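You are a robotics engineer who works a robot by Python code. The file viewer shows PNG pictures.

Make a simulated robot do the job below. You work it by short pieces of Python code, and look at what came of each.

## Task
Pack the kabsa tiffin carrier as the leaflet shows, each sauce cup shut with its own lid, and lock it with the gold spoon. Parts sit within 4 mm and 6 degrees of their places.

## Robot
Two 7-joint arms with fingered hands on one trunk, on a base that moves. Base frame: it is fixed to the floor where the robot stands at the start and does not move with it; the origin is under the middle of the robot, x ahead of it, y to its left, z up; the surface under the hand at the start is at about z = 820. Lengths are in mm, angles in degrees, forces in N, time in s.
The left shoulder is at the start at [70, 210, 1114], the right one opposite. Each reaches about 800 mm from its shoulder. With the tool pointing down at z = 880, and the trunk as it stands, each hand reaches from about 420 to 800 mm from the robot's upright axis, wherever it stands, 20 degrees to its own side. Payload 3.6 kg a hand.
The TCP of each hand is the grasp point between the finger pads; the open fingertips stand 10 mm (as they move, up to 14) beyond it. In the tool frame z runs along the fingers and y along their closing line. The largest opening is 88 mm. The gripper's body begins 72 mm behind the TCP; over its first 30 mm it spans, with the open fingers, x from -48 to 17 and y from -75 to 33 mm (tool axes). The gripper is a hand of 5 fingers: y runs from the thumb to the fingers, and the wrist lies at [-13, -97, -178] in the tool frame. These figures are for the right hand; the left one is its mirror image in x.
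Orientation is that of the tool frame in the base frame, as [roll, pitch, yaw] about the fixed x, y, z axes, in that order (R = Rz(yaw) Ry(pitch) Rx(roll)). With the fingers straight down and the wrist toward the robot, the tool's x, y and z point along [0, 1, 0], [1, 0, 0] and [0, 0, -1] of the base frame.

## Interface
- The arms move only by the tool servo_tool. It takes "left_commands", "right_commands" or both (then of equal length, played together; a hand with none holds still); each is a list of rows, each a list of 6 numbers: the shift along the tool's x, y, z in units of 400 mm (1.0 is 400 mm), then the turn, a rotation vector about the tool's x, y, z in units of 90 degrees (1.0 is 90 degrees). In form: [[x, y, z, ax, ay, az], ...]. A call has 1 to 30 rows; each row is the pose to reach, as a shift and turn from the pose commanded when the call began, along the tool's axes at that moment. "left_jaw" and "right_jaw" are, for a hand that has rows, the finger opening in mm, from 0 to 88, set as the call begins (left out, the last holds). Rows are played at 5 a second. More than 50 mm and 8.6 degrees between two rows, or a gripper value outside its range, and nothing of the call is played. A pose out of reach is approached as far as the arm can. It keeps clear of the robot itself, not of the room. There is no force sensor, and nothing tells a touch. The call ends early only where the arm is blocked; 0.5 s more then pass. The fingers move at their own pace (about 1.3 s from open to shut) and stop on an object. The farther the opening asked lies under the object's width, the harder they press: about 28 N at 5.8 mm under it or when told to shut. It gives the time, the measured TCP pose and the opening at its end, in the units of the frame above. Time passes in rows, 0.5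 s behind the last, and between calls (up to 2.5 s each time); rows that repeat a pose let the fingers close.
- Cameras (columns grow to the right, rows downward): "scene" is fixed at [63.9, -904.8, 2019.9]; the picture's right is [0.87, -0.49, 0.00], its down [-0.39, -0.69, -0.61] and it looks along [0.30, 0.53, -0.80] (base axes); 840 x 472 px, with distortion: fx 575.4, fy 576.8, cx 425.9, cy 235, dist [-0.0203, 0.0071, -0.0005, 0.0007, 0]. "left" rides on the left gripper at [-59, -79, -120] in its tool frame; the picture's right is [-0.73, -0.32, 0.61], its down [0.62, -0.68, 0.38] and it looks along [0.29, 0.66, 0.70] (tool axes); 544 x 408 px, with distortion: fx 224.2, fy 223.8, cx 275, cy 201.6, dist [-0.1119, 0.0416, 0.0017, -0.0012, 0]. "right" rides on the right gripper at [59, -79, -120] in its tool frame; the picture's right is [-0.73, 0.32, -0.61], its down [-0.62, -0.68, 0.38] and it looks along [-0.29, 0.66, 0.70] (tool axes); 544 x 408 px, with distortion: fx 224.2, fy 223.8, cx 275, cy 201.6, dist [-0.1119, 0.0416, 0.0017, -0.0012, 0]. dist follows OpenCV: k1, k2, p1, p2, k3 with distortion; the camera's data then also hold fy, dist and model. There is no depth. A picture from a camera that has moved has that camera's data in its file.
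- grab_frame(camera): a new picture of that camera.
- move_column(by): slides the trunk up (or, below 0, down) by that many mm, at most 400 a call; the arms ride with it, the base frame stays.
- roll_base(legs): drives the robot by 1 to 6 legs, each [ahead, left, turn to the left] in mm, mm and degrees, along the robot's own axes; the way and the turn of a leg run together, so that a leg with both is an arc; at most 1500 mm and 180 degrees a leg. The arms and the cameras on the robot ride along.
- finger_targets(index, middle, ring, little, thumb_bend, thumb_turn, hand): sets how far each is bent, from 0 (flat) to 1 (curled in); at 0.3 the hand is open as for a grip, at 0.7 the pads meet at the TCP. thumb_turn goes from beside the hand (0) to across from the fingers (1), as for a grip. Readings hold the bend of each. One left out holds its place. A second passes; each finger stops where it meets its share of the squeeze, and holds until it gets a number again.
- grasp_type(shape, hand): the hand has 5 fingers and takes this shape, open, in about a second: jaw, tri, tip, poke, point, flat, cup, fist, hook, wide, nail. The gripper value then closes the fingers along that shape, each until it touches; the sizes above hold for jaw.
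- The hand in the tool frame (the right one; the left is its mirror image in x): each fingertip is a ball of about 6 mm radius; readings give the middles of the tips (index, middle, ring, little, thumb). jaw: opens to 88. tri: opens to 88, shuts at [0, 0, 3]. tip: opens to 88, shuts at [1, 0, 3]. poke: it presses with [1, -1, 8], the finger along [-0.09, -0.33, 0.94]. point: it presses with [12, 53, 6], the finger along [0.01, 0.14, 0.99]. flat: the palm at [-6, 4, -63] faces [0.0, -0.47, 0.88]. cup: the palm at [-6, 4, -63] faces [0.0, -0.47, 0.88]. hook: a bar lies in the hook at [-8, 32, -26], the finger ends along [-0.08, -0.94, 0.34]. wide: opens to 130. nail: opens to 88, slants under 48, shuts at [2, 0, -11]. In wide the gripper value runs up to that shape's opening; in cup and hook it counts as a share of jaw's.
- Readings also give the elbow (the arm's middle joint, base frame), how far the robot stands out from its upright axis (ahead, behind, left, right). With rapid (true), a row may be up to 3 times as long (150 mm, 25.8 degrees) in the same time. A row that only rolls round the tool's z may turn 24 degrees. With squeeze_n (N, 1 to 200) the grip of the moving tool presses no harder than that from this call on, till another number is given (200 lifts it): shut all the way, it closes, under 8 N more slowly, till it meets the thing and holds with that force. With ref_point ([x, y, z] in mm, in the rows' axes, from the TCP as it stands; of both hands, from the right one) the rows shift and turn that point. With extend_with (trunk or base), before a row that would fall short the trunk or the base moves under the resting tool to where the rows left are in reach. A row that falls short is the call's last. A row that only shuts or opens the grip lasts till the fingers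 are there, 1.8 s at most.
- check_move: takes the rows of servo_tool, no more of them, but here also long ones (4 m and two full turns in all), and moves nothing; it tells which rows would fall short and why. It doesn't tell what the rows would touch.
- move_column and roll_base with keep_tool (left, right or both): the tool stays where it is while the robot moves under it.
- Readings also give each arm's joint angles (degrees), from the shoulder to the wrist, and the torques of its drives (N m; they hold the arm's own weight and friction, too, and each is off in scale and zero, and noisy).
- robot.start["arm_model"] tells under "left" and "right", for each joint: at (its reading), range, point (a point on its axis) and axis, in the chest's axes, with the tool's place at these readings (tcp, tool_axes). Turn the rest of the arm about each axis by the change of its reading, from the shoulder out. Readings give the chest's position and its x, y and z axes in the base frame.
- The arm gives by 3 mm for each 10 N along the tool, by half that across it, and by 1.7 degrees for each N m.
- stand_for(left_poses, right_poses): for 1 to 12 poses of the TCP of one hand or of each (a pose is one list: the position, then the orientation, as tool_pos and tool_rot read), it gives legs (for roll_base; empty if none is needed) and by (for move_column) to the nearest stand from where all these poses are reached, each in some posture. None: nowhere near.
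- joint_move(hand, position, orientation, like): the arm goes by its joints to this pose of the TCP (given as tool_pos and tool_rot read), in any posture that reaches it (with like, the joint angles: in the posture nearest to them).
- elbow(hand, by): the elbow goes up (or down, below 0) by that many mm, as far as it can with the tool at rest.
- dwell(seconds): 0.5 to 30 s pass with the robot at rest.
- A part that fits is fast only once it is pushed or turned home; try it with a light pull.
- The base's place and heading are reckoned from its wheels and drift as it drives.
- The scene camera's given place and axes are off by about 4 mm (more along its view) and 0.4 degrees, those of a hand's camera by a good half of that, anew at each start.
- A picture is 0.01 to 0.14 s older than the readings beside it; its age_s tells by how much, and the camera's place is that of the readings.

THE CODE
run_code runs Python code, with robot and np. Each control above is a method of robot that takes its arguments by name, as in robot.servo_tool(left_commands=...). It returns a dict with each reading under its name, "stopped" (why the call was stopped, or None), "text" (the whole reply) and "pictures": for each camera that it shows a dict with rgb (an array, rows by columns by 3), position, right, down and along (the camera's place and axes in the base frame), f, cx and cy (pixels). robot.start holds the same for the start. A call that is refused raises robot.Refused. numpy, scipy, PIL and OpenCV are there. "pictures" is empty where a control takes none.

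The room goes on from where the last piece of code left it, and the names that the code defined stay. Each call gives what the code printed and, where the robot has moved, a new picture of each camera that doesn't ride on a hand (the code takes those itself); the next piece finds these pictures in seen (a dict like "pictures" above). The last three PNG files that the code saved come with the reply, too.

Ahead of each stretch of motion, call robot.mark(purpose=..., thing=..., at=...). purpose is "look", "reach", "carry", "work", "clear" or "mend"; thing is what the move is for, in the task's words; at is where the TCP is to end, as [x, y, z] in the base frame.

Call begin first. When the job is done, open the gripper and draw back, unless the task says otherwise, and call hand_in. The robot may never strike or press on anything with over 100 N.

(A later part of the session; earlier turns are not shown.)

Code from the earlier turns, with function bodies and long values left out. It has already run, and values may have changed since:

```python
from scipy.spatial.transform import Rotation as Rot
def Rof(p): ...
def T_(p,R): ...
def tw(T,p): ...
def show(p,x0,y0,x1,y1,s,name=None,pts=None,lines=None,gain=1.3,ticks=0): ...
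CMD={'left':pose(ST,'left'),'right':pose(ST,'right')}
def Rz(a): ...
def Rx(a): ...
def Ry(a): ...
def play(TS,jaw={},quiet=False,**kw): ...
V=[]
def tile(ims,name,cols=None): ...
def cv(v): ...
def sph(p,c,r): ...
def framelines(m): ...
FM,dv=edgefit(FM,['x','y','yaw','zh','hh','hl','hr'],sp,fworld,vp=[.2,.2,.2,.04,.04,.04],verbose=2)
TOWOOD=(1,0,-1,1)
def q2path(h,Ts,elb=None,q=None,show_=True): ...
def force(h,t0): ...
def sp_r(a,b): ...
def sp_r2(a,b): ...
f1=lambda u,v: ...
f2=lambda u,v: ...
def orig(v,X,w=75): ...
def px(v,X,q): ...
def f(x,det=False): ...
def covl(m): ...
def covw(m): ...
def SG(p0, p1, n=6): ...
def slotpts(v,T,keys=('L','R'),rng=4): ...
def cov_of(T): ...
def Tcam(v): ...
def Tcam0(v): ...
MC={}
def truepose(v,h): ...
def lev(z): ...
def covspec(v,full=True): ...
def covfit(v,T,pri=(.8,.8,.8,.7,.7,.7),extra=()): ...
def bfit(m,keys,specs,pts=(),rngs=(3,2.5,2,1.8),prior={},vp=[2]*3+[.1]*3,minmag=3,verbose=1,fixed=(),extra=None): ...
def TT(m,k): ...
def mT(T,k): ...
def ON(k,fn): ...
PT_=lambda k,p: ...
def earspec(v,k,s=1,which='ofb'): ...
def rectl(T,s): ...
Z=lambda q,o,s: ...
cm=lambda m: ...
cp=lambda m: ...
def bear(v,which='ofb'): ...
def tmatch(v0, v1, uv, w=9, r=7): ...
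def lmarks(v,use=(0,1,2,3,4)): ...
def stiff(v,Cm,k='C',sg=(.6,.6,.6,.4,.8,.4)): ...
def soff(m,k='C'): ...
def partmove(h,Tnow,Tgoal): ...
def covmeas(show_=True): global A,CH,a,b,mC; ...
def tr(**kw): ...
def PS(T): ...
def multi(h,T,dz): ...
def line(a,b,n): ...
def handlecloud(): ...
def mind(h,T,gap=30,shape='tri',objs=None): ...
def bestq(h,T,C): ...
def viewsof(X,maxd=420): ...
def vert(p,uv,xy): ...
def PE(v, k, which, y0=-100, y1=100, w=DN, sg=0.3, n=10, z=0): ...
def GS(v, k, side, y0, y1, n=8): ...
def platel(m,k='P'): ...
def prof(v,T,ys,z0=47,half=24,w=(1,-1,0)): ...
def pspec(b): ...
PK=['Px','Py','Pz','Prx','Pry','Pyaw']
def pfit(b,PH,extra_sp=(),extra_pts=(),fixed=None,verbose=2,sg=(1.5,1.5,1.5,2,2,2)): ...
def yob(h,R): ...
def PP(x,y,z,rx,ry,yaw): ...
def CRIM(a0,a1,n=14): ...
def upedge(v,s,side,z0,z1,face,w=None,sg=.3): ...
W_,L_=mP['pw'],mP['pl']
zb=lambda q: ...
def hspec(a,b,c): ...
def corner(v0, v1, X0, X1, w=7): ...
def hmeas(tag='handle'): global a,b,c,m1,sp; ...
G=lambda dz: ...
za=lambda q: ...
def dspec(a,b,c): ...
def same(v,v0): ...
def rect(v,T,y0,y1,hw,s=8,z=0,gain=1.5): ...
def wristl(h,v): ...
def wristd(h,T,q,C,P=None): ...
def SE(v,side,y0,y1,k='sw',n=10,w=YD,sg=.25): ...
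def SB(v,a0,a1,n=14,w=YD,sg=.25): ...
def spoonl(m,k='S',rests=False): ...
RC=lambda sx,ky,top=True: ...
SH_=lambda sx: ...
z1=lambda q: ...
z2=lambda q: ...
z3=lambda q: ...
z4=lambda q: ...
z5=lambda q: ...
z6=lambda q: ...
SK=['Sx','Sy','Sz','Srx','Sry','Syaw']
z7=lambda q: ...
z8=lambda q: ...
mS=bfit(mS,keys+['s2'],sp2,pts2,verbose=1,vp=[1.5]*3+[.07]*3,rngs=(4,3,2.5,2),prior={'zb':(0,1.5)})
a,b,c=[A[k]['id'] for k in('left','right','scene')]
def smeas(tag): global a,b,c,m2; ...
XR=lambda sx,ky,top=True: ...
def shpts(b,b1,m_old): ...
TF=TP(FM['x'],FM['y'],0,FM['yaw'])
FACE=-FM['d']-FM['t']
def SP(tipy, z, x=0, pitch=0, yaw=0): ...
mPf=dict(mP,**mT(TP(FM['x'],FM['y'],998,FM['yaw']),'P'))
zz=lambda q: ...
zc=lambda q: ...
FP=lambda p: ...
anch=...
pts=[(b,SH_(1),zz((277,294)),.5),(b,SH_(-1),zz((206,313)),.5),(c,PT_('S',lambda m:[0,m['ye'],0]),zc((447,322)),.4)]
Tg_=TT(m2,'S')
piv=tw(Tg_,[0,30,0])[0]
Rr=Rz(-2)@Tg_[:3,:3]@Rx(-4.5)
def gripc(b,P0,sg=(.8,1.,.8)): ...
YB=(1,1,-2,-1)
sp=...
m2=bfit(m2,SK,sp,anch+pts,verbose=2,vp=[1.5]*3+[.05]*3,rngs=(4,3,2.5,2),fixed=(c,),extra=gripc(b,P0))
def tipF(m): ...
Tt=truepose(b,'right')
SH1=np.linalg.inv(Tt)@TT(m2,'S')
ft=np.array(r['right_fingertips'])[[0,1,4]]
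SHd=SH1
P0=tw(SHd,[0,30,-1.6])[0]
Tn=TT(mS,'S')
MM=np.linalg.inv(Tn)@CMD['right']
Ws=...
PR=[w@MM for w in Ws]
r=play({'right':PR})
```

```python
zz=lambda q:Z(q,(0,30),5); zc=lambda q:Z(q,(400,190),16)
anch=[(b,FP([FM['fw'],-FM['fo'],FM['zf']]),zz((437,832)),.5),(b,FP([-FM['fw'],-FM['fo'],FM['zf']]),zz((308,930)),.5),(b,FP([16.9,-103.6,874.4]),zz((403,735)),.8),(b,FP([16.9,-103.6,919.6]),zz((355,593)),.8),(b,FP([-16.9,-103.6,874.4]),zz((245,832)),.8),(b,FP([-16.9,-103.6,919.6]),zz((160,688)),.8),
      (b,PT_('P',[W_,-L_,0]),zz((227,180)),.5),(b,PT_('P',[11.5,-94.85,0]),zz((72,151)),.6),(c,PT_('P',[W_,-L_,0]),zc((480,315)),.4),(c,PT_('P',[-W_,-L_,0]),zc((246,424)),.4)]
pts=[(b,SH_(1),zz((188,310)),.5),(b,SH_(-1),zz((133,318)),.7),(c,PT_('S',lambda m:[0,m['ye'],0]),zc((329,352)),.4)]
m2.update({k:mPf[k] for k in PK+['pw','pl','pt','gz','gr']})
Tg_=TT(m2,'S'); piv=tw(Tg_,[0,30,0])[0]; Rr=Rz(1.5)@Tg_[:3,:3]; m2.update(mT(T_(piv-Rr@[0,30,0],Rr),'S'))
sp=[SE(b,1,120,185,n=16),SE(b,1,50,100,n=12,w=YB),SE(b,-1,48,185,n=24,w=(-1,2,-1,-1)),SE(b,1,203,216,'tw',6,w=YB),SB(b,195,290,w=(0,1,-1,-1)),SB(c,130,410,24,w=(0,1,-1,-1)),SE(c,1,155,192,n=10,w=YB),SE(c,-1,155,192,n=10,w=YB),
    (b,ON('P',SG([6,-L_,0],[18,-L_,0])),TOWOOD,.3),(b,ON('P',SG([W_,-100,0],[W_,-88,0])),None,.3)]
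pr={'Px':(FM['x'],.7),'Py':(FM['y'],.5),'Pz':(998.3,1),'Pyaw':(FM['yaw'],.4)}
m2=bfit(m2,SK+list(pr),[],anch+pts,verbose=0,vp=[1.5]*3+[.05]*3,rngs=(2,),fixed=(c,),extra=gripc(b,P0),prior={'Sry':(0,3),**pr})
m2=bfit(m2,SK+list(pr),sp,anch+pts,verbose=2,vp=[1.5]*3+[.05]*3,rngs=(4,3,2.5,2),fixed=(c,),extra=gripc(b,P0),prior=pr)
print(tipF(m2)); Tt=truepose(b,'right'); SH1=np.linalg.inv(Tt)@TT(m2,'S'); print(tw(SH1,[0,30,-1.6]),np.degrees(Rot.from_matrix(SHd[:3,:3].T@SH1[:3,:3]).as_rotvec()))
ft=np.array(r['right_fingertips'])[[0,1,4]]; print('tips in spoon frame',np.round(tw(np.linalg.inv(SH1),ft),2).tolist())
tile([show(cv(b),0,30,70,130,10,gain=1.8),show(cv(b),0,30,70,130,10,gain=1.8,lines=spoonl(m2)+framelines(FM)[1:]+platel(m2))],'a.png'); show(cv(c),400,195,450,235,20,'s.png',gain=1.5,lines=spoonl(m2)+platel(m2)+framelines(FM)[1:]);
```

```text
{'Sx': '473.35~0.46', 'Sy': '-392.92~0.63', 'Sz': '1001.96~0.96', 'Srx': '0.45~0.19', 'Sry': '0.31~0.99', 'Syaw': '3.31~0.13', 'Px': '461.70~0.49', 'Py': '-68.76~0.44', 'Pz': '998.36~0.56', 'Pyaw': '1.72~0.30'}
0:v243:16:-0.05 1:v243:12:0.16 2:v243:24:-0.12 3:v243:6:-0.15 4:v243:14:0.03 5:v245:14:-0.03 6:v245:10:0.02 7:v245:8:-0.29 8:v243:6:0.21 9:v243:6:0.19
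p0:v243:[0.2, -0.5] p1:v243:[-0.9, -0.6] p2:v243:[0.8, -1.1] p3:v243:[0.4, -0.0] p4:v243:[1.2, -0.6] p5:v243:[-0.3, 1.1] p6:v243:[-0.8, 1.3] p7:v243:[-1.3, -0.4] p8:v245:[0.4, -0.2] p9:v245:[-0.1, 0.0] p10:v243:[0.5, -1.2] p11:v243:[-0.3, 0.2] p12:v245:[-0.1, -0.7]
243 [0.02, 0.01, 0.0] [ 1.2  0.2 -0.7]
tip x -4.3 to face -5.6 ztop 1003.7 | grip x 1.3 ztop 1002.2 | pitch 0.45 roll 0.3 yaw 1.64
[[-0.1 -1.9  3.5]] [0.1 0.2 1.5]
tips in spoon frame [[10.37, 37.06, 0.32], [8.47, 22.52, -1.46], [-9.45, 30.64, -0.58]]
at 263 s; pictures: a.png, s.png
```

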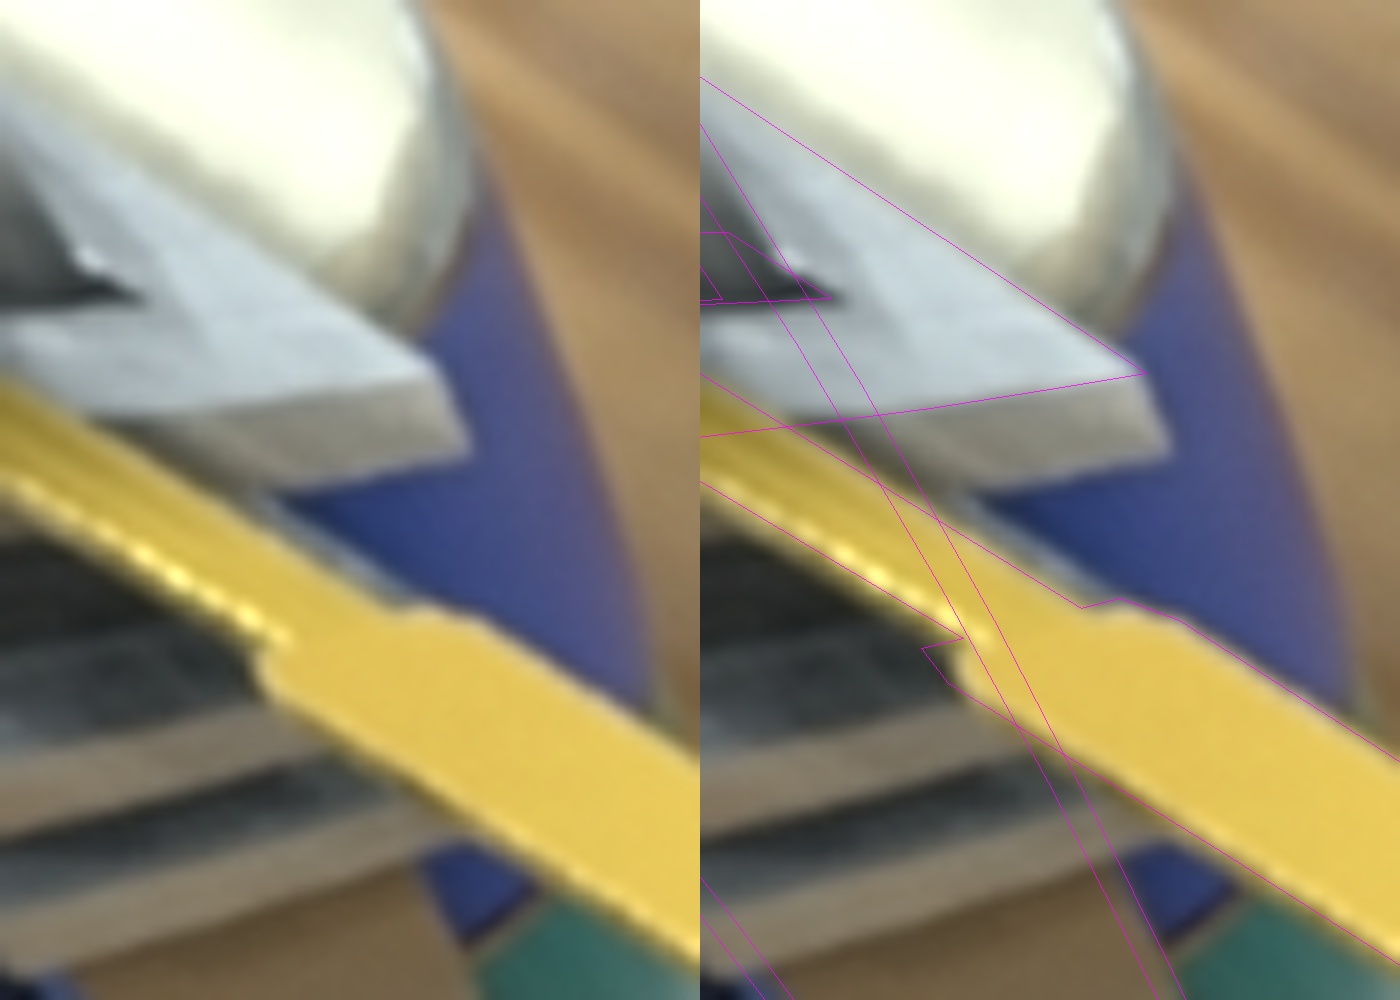

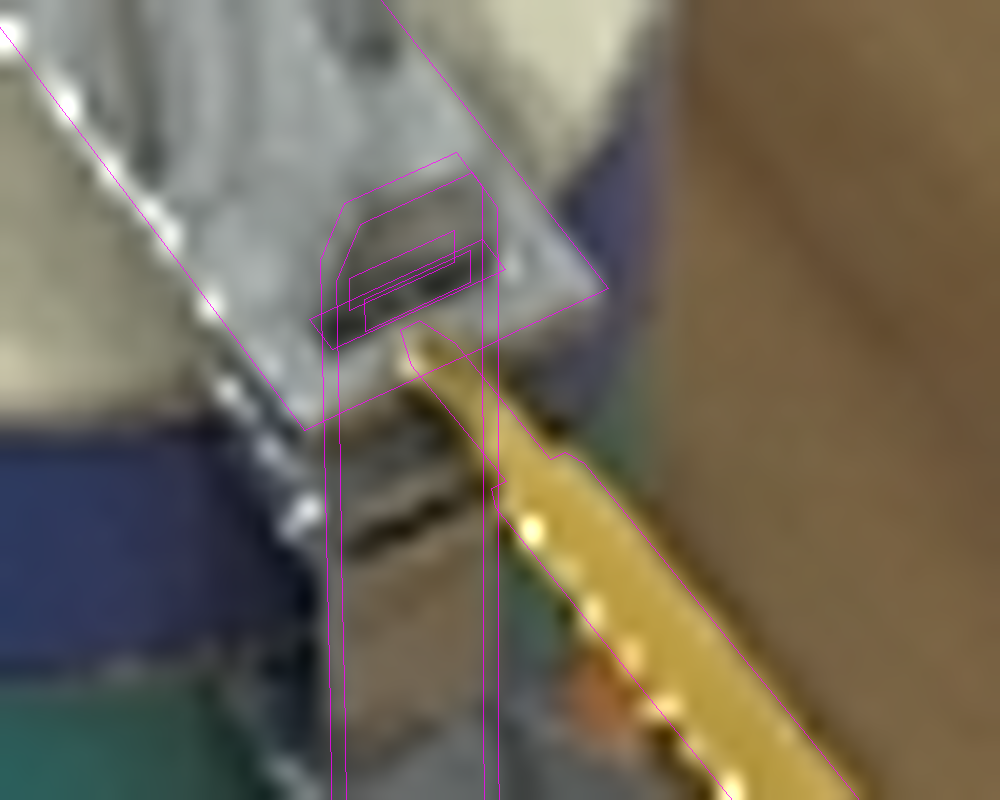

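```python
mS.update({k:m2[k] for k in SK}); mPf.update({k:m2[k] for k in PK}); SHd=SH1; bS=b; P0=tw(SHd,[0,30,-1.6])[0]
Tn=TT(mS,'S'); MM=np.linalg.inv(Tn)@CMD['right']
Ws=[SP(FACE-5,1002.9,-1.5,.1,.6),SP(FACE-3.5,1002.4,0,0,0),SP(FACE-1,1002.4,0,0,0),SP(FACE+2,1002.4),SP(FACE+5,1002.4),SP(FACE+7.5,1002.4)]
PR=[w@MM for w in Ws]
robot.mark(purpose='work',thing='gold spoon',at=[float(x) for x in (SP(FACE+168,1002.4)@MM)[:3,3]])
tq0=np.array(r['right_joint torques'])
r=play({'right':PR}); print(r['right_fingertips'],force('right',tq0))
smeas('tip in'); print(tipF(m2))
tile([show(cv(b),0,30,90,130,10,gain=1.8,lines=spoonl(m2)),show(cv(b),240,210,380,330,6,gain=1.8,lines=spoonl(m2))],'a.png'); show(cv(c),400,190,450,235,20,'s.png',gain=1.5);
```

```text
t 264.9 stopped None chest [2.5, -4.4, 1262.9]
  right [ 470.2 -353.3 1005. ] err [-0.7 -2.6 -0.9] [0.05, 0.03, -0.3] gap 7.4 q [108.0, 86.0, -125.0, 116.0, 69.0, -38.0, 40.0]
[[7.0, 8.6, 2.8], [-8.4, 7.9, 3.7], [-20.8, -4.3, -55.2], [-31.3, -4.5, -59.5], [-1.8, -12.5, 2.2]] (array([-2.2,  4.6,  1.4]), array([-0. , -1.1,  0.1,  2.4,  0.4,  0.5,  0.1]))
tip x 0.7 to face 5.3 ztop 1001.6 | grip x -0.1 ztop 1001.0 | pitch 0.17 roll -0.2 yaw -0.24
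at 265 s; pictures: scene, a.png, s.png
```

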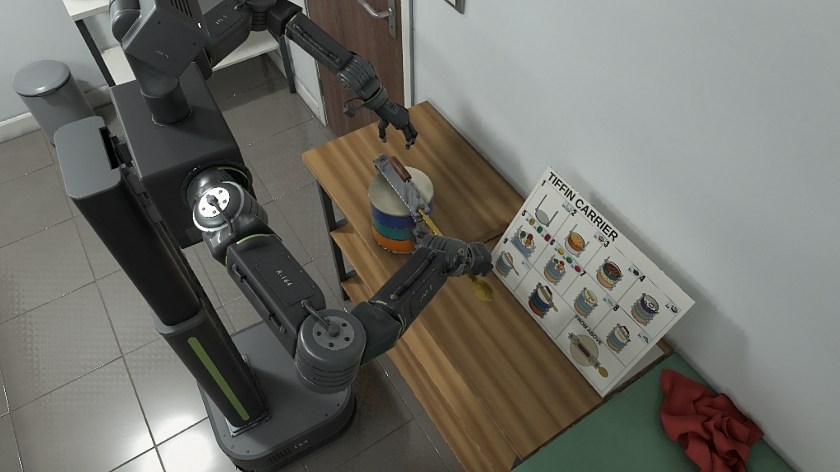

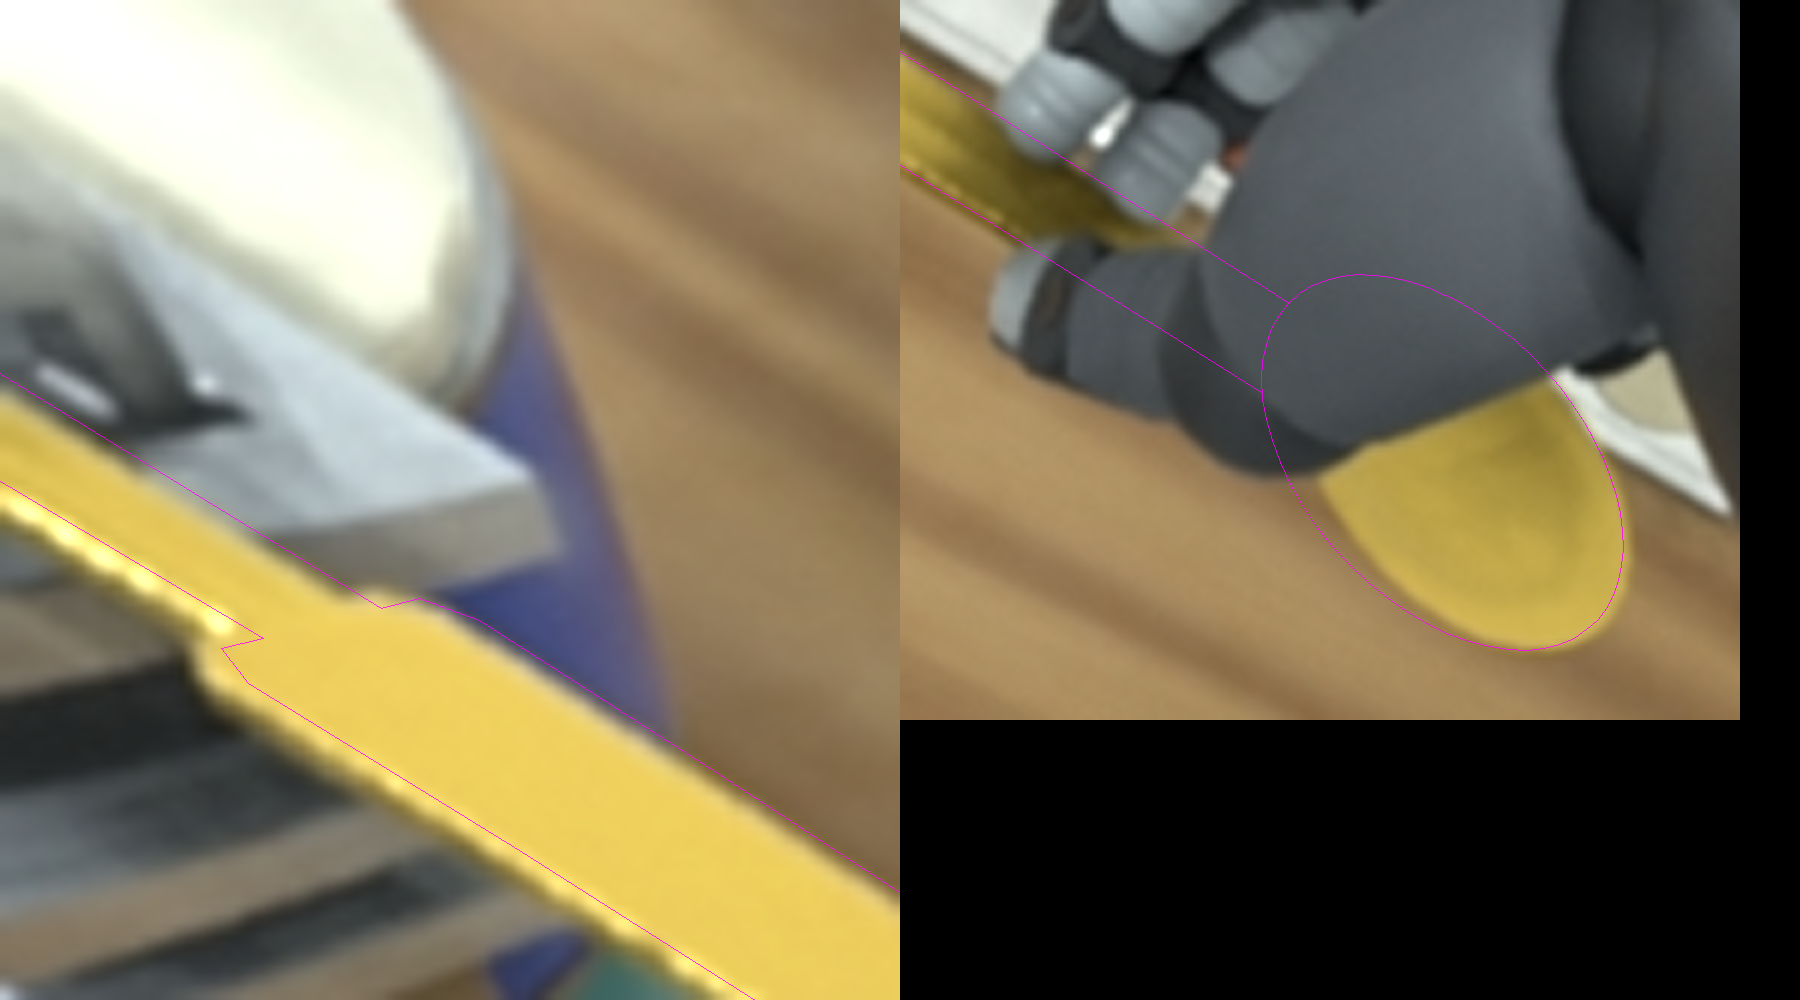

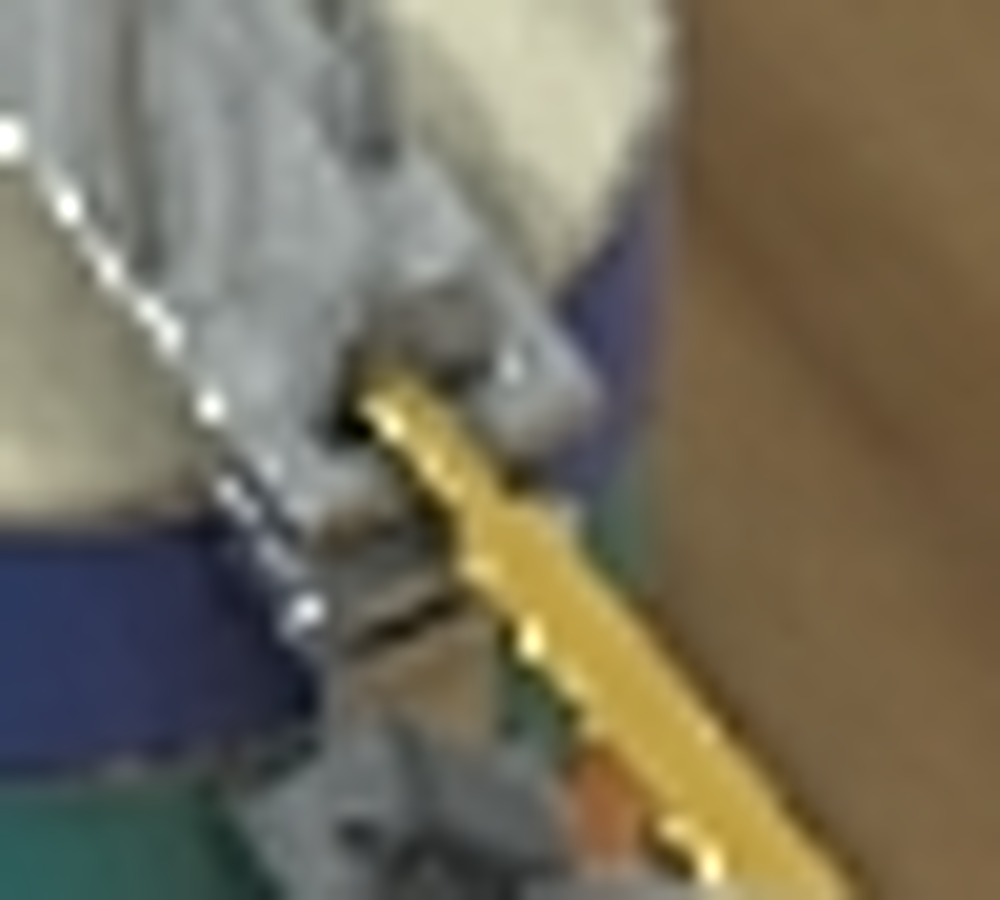

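```python
print(a,b,c)
for uv in ((421,250),(385,245),(374,215),(405,190),(383,160),(400,168)):
    q,sc=tmatch(245,c,np.array(uv,float),w=6,r=3); print(uv,np.round(q-uv,2),round(sc,2),end=' | ')
print()
for uv in ((425.6,201.4),(436.7,243.7),(382,145),(350,177),(500,160)):
    q,sc=tmatch(244,a,np.array(uv,float),w=7,r=4); print(uv,np.round(q-uv,2),round(sc,2),end=' | ')
show(cv(b),0,20,130,230,5,'a.png',gain=1.8);
```

```text
247 246 248
(421, 250) [0.7 0.3] 0.19 | (385, 245) [0. 0.] 0.97 | (374, 215) [0. 0.] 1.0 | (405, 190) [0. 0.] 0.96 | (383, 160) [0. 0.] 0.98 | (400, 168) [0. 0.] 1.0 | 
(425.6, 201.4) [-0.2  1. ] 0.98 | (436.7, 243.7) [0.  0.5] 1.0 | (382, 145) [-0.2  1.2] 1.0 | (350, 177) [0.  1.2] 0.99 | (500, 160) [-0.3  1. ] 0.99 |
at 265 s; pictures: a.png
```

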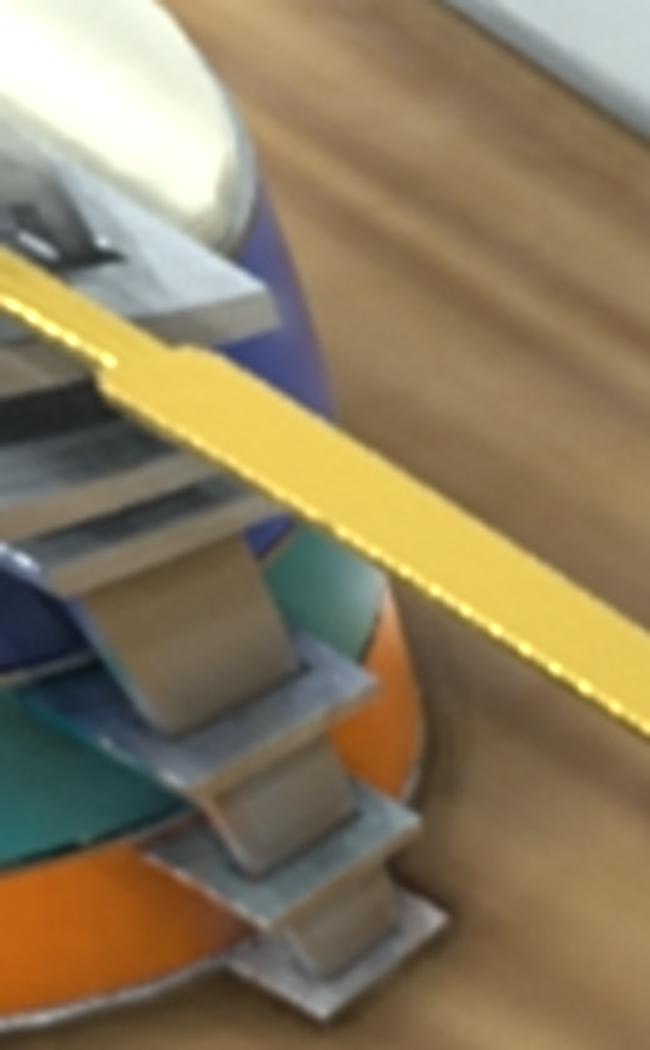

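```python
zz=lambda q:Z(q,(0,20),5); z10=lambda q:Z(q,(0,30),10); zc=lambda q:Z(q,(400,190),20)
anch=[(b,FP([FM['fw'],-FM['fo'],FM['zf']]),zz((452,918)),.6),(b,FP([-FM['fw'],-FM['fo'],FM['zf']]),zz((323,1020)),.6),(b,FP([16.9,-103.6,874.4]),zz((421,822)),.8),(b,FP([16.9,-103.6,919.6]),zz((378,683)),.8),(b,FP([-16.9,-103.6,874.4]),zz((268,922)),.8),(b,FP([-16.9,-103.6,919.6]),zz((192,788)),.8),
      (b,PT_('P',[W_,-L_,0]),z10((535,474)),.5),(b,PT_('P',[11.5,-94.85,0]),z10((252,418)),.6)]
pts=[(b,SH_(1),z10((340,603)),.4),(b,SH_(-1),z10((232,640)),.6)]
m2.update({k:mPf[k] for k in PK+['pw','pl','pt','gz','gr']})
sp=[SE(b,1,120,185,n=16),SE(b,1,50,100,n=12,w=YB),SE(b,-1,48,185,n=24,w=(-1,2,-1,-1),sg=.6),SE(b,1,203,216,'tw',6,w=YB),SB(b,195,290,w=(0,1,-1,-1)),SB(c,130,410,24,w=(0,1,-1,-1)),SE(c,1,150,192,n=10,w=YB),SE(c,-1,150,192,n=10,w=YB,sg=.5),SE(c,1,203,214,'tw',5,w=YB),
    (b,ON('P',SG([8,-L_,0],[18,-L_,0])),TOWOOD,.3),(b,ON('P',SG([W_,-100,0],[W_,-88,0])),None,.3)]
pts+=[(c,SH_(1),zc((508,500)),.5)]
m3=bfit(m2,SK,sp,anch+pts,verbose=2,vp=[1.5]*3+[.05]*3,rngs=(5,4,3,2.5,2),fixed=(c,),extra=gripc(b,P0,(3,1,1)))
print(tipF(m3)); Tt=truepose(b,'right'); SH1=np.linalg.inv(Tt)@TT(m3,'S'); print(tw(SH1,[0,30,-1.6]),np.degrees(Rot.from_matrix(SHd[:3,:3].T@SH1[:3,:3]).as_rotvec()))
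ft=np.array(r['right_fingertips'])[[0,1,4]]; print('tips in spoon frame',np.round(tw(np.linalg.inv(SH1),ft),2).tolist())
tile([show(cv(b),0,45,70,115,12,gain=1.8),show(cv(b),0,45,70,115,12,gain=1.8,lines=spoonl(m3)+framelines(FM)[1:]+platel(m3))],'a.png'); show(cv(c),400,195,450,235,20,'s.png',gain=1.5,lines=spoonl(m3)+platel(m3)+framelines(FM)[1:]);
```

```text
{'Sx': '471.56~0.43', 'Sy': '-387.16~0.50', 'Sz': '999.41~0.67', 'Srx': '2.59~0.22', 'Sry': '1.02~1.23', 'Syaw': '3.32~0.15'}
0:v246:16:-0.05 1:v246:12:0.22 2:v246:24:-0.23 3:v246:4:-0.08 4:v246:14:0.04 5:v248:21:0.03 6:v248:10:0.17 7:v248:9:-0.22 8:v248:5:-0.18 9:v246:6:-0.03 10:v246:6:-0.05
p0:v246:[0.1, -1.0] p1:v246:[-0.2, -0.6] p2:v246:[1.0, -1.1] p3:v246:[0.7, -0.0] p4:v246:[1.5, 0.2] p5:v246:[-0.1, 1.1] p6:v246:[0.4, 0.4] p7:v246:[-1.4, 0.0] p8:v246:[0.6, 0.0] p9:v246:[-1.1, -0.5] p10:v248:[0.3, 0.2]
246 [0.02, 0.01, 0.0] [0.4 0.5 0. ]
tip x -5.7 to face -0.0 ztop 1009.5 | grip x -0.3 ztop 1000.8 | pitch 2.59 roll 1.0 yaw 1.64
[[-5.6 -1.3  3.6]] [2.4 1.2 1.9]
tips in spoon frame [[10.1, 42.25, 1.02], [9.18, 27.13, -1.96], [-11.14, 33.82, 0.09]]
at 265 s; pictures: a.png, s.png
```

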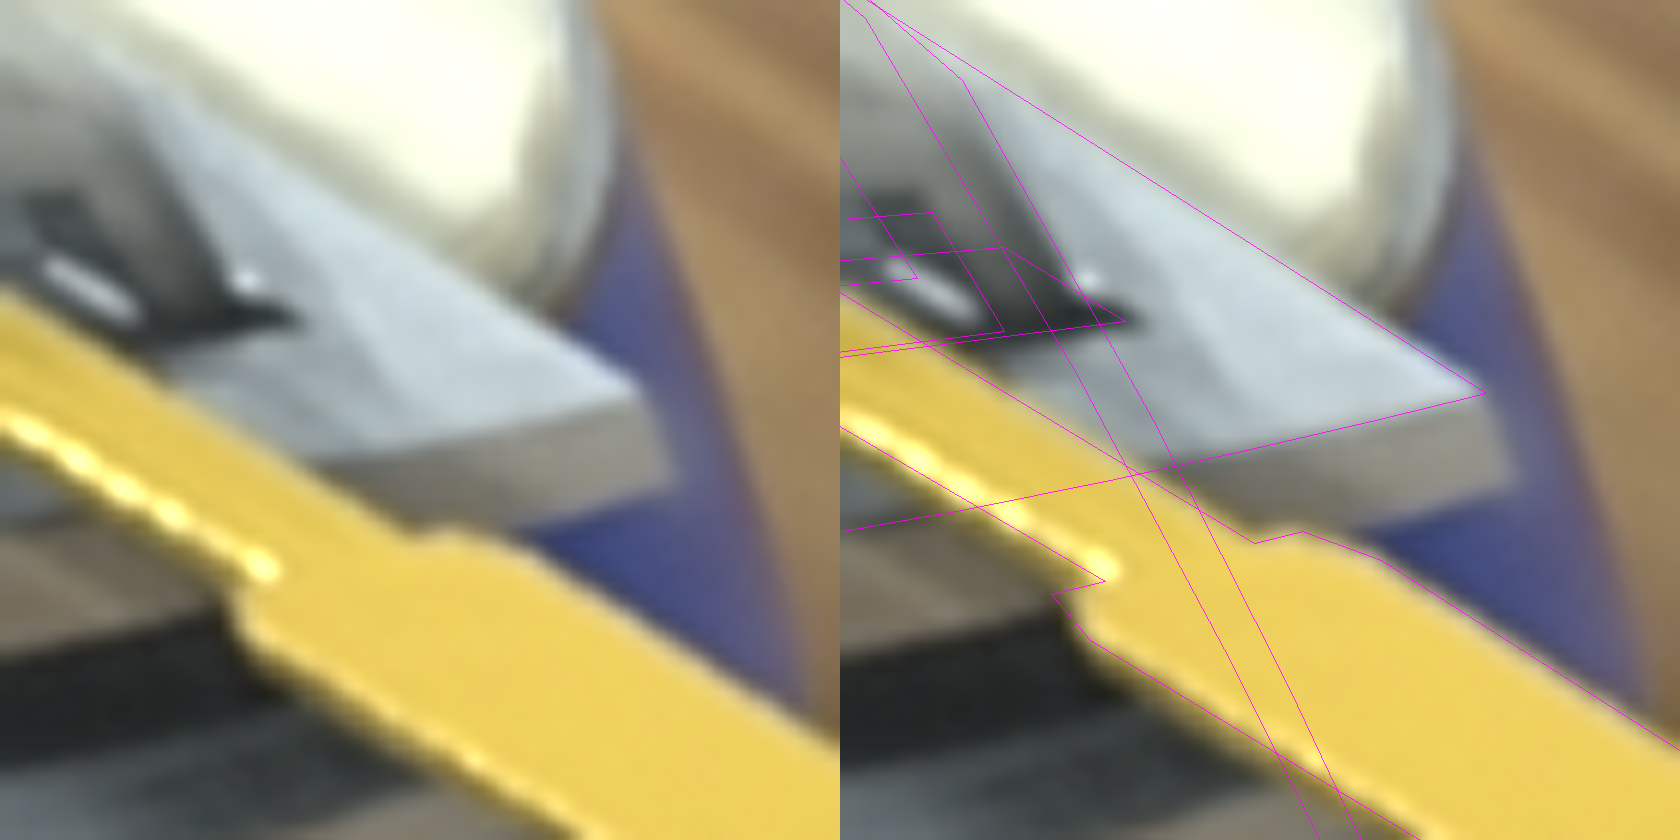

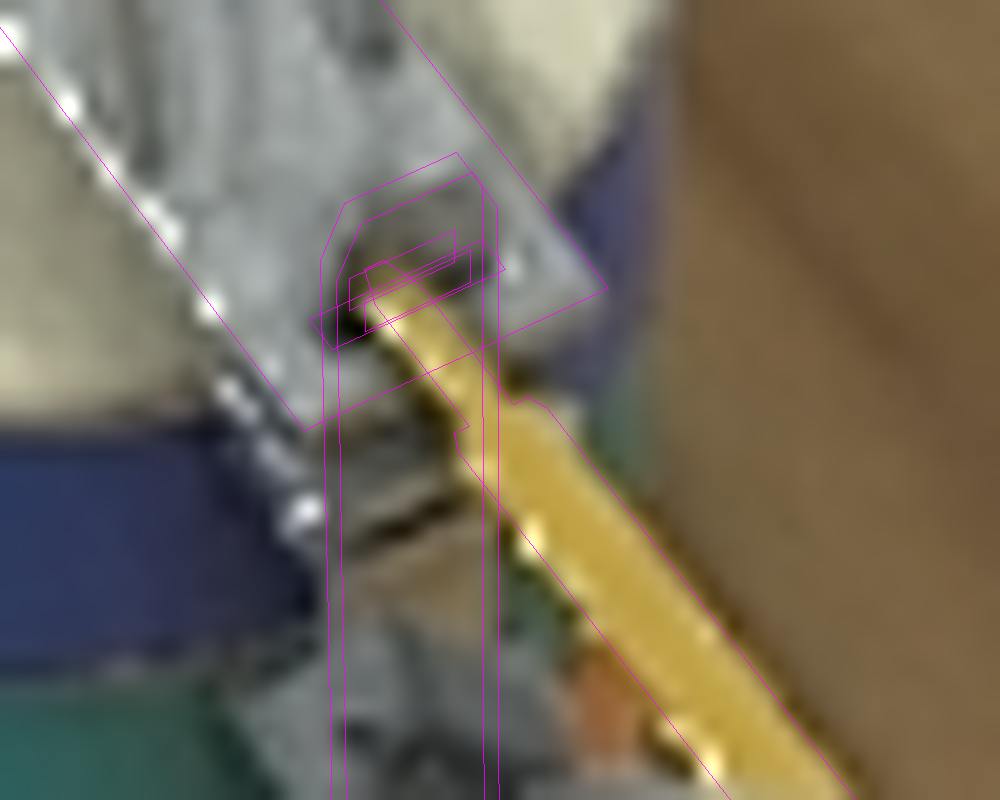

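```python
mS.update({k:m3[k] for k in SK}); SHd=SH1; bS=b; P0=tw(SHd,[0,30,-1.6])[0]
Tn=TT(mS,'S'); MM=np.linalg.inv(Tn)@CMD['right']
def SG2(tipy,zt,xt,zg,xg):
    pitch=np.degrees(np.arctan2(zt-zg,194)); yaw=np.degrees(np.arctan2(xg-xt,194)); return SP(tipy,zt,xt,pitch,yaw)
Ws=[SG2(FACE-4,1009.5,-5.7,1001,-.3),SG2(FACE-7,1008,-5,1001.5,0),SG2(FACE-7.5,1001,-3,1002.3,0),SG2(FACE-7.5,996,-2.5,1002.5,0)]
PR=[w@MM for w in Ws]
robot.mark(purpose='mend',thing='gold spoon',at=[float(x) for x in PR[-1][:3,3]])
r=play({'right':PR}); print(r['right_fingertips'],force('right',tq0))
smeas('tip on ledge'); print(tipF(m2))
tile([show(cv(b),0,20,130,230,5,gain=1.8),show(cv(b),0,30,90,130,10,gain=1.8)],'a.png'); show(cv(c),400,190,450,235,20,'s.png',gain=1.5); show(cv(b),240,210,380,330,6,'g.png',gain=1.8,lines=spoonl(m2));
```

```text
t 266.2 stopped None chest [2.7, -0.8, 1262.4]
  right [ 469.5 -358.9 1006.9] err [-2.  -1.  -0.2] [-0.05, -0.19, -0.21] gap 8.0 q [108.0, 87.0, -124.0, 118.0, 61.0, -41.0, 45.0]
[[7.0, 8.6, 2.8], [-8.0, 6.7, 3.0], [-20.8, -4.3, -55.2], [-31.3, -4.5, -59.5], [0.0, -12.1, 2.1]] (array([-1.4, -0.6,  0.3]), array([-0.2,  0.4, -0.3,  0. , -0.1, -0.1, -0. ]))
tip x -3.3 to face -4.5 ztop 996.8 | grip x -0.8 ztop 1003.9 | pitch -2.10 roll -0.1 yaw 0.74
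at 266 s; pictures: scene, a.png, s.png, g.png
```

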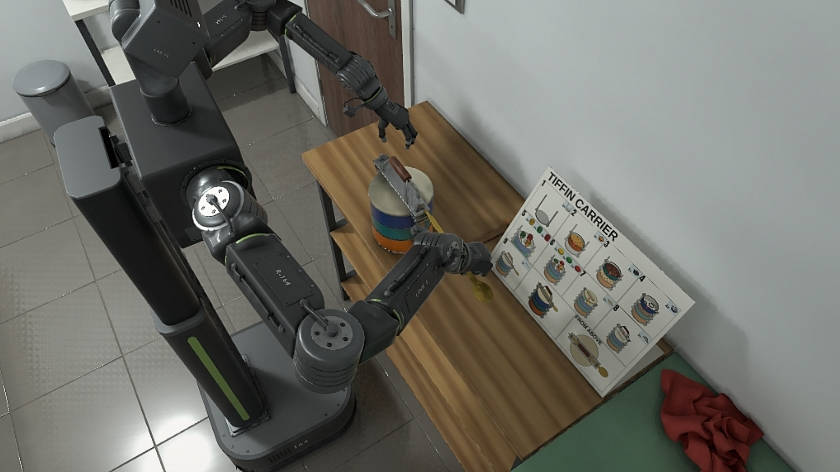

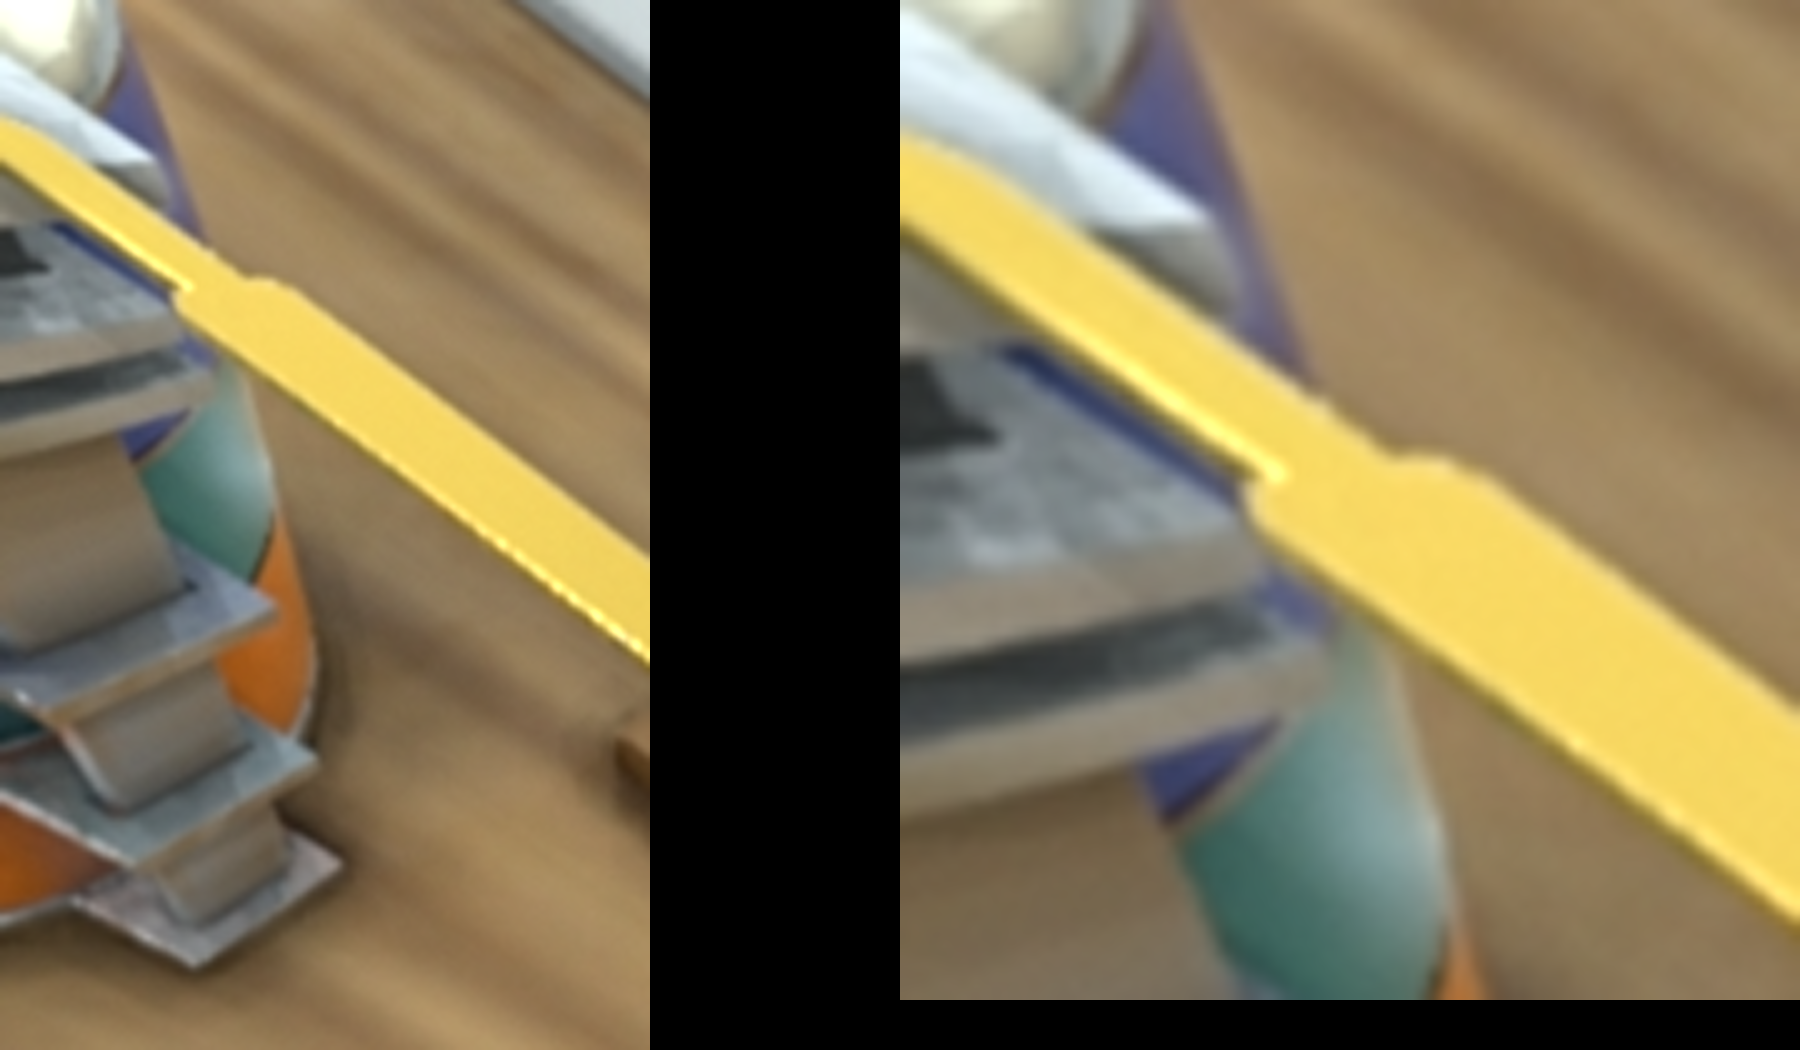

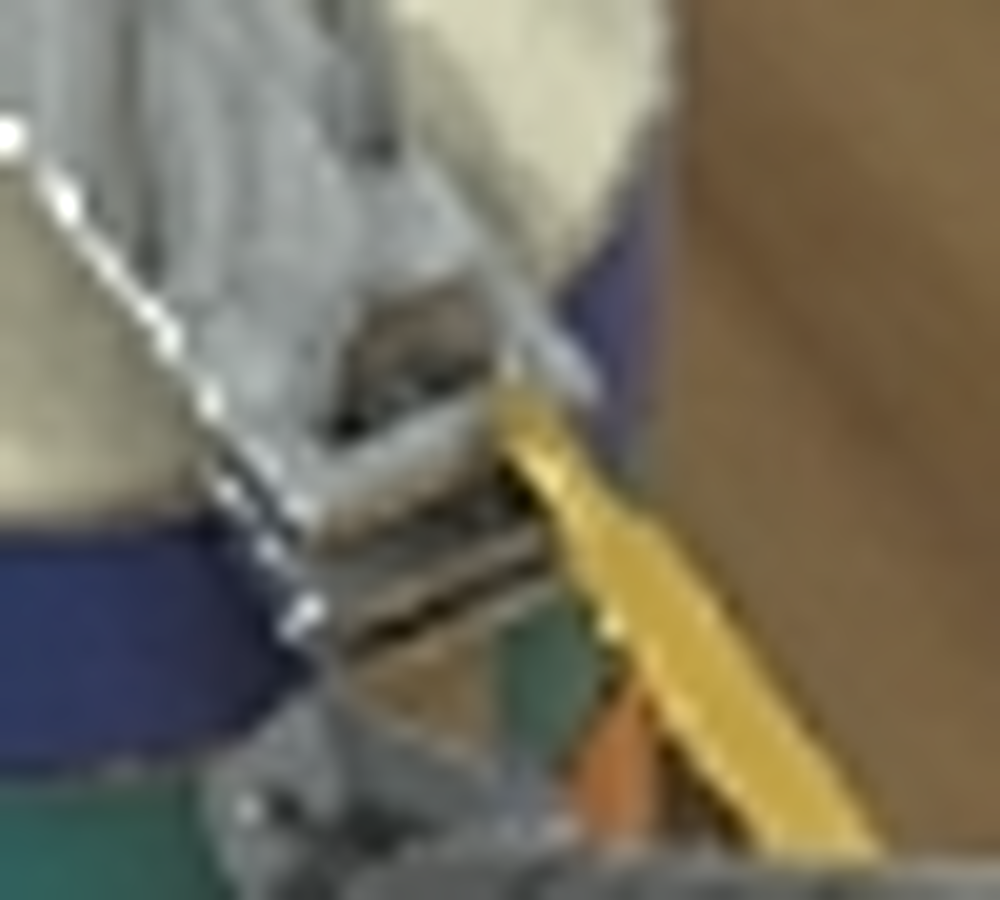

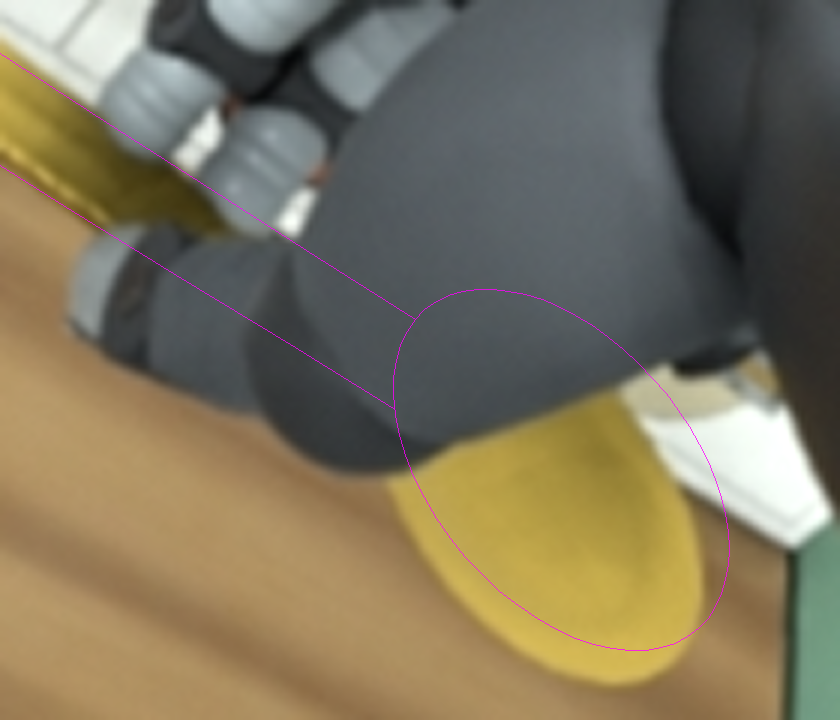

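```python
zz=lambda q:Z(q,(0,20),5); z10=lambda q:Z((q[0]-900,q[1]),(0,30),10); zc=lambda q:Z(q,(400,190),20)
anch=[(b,FP([FM['fw'],-FM['fo'],FM['zf']]),zz((347,862)),.6),(b,FP([-FM['fw'],-FM['fo'],FM['zf']]),zz((194,969)),.6),(b,FP([16.9,-103.6,874.4]),zz((319,758)),.8),(b,FP([16.9,-103.6,919.6]),zz((278,605)),.8),(b,FP([-16.9,-103.6,874.4]),zz((133,865)),.8),(b,FP([-16.9,-103.6,919.6]),zz((44,712)),.8),
      (b,PT_('P',[W_,-L_,0]),z10((1210,218)),.5)]
pts=[(b,SH_(1),z10((1392,462)),.4),(b,SH_(-1),z10((1280,482)),.6),(c,SH_(1),zc((622,512)),.5),(c,PT_('S',lambda m:[0,m['ye'],0]),zc((503,392)),.6)]
m2.update({k:mPf[k] for k in PK+['pw','pl','pt','gz','gr']})
Tg_=TT(m2,'S'); piv=tw(Tg_,[0,33,0])[0]; Rr=Rz(-4)@Tg_[:3,:3]@Rx(1.3)@Ry(8); m2.update(mT(T_(piv-Rr@[0,30,0],Rr),'S'))
sp=[SE(b,1,120,185,n=16),SE(b,1,55,100,n=12,w=YB),SE(b,-1,52,185,n=24,w=(-1,2,-1,-1),sg=.6),SE(b,1,203,216,'tw',6,w=YB),SB(b,190,300,w=(0,1,-1,-1)),SB(c,130,410,24,w=(0,1,-1,-1)),SE(c,1,162,192,n=10,w=YB),SE(c,-1,162,192,n=10,w=YB,sg=.5),SE(c,1,203,214,'tw',5,w=YB)]
m3=bfit(m2,SK,sp,anch+pts,verbose=2,vp=[1.5]*3+[.05]*3,rngs=(6,5,4,3,2.5,2),fixed=(c,),extra=gripc(b,P0,(4,1,1.5)))
print(tipF(m3)); Tt=truepose(b,'right'); SH1=np.linalg.inv(Tt)@TT(m3,'S'); print(tw(SH1,[0,30,-1.6]),np.degrees(Rot.from_matrix(SHd[:3,:3].T@SH1[:3,:3]).as_rotvec()))
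ft=np.array(r['right_fingertips'])[[0,1,4]]; print('tips in spoon frame',np.round(tw(np.linalg.inv(SH1),ft),2).tolist())
tile([show(cv(b),0,30,90,130,7,gain=1.8,lines=spoonl(m3)+platel(m3)),show(cv(b),240,210,380,330,6,gain=1.8,lines=spoonl(m3)+[sph(cv(b),x,6) for x in tw(Tt,ft)])],'a.png'); show(cv(c),400,195,505,310,9,'s.png',gain=1.5,lines=spoonl(m3)+platel(m3));
```

```text
{'Sx': '469.01~0.43', 'Sy': '-391.36~0.53', 'Sz': '1002.24~0.77', 'Srx': '-0.05~0.18', 'Sry': '0.96~1.14', 'Syaw': '-1.07~0.13'}
0:v249:16:-0.19 1:v249:12:0.29 2:v249:24:-0.29 3:v249:6:-0.00 4:v249:14:0.03 5:v251:18:0.11 6:v251:10:0.13 7:v251:10:-0.26 8:v251:5:-0.04
p0:v249:[-0.1, -0.7] p1:v249:[-0.5, -0.8] p2:v249:[0.8, -0.7] p3:v249:[0.3, 0.8] p4:v249:[2.0, -0.5] p5:v249:[0.4, 0.9] p6:v249:[-0.1, -0.0] p7:v249:[0.2, 0.0] p8:v249:[-0.8, 0.0] p9:v251:[0.2, 0.5] p10:v251:[-0.1, -0.5]
249 [0.01, 0.02, 0.01] [ 0.9  0.2 -1.3]
tip x 8.5 to face -4.1 ztop 1002.1 | grip x -0.7 ztop 1002.2 | pitch -0.05 roll 1.0 yaw -2.74
[[-4.7 -1.8  4. ]] [ 2.1  1.1 -3.4]
tips in spoon frame [[9.75, 41.95, 1.11], [8.56, 26.97, -0.64], [-10.61, 34.01, 0.39]]
at 266 s; pictures: a.png, s.png
```

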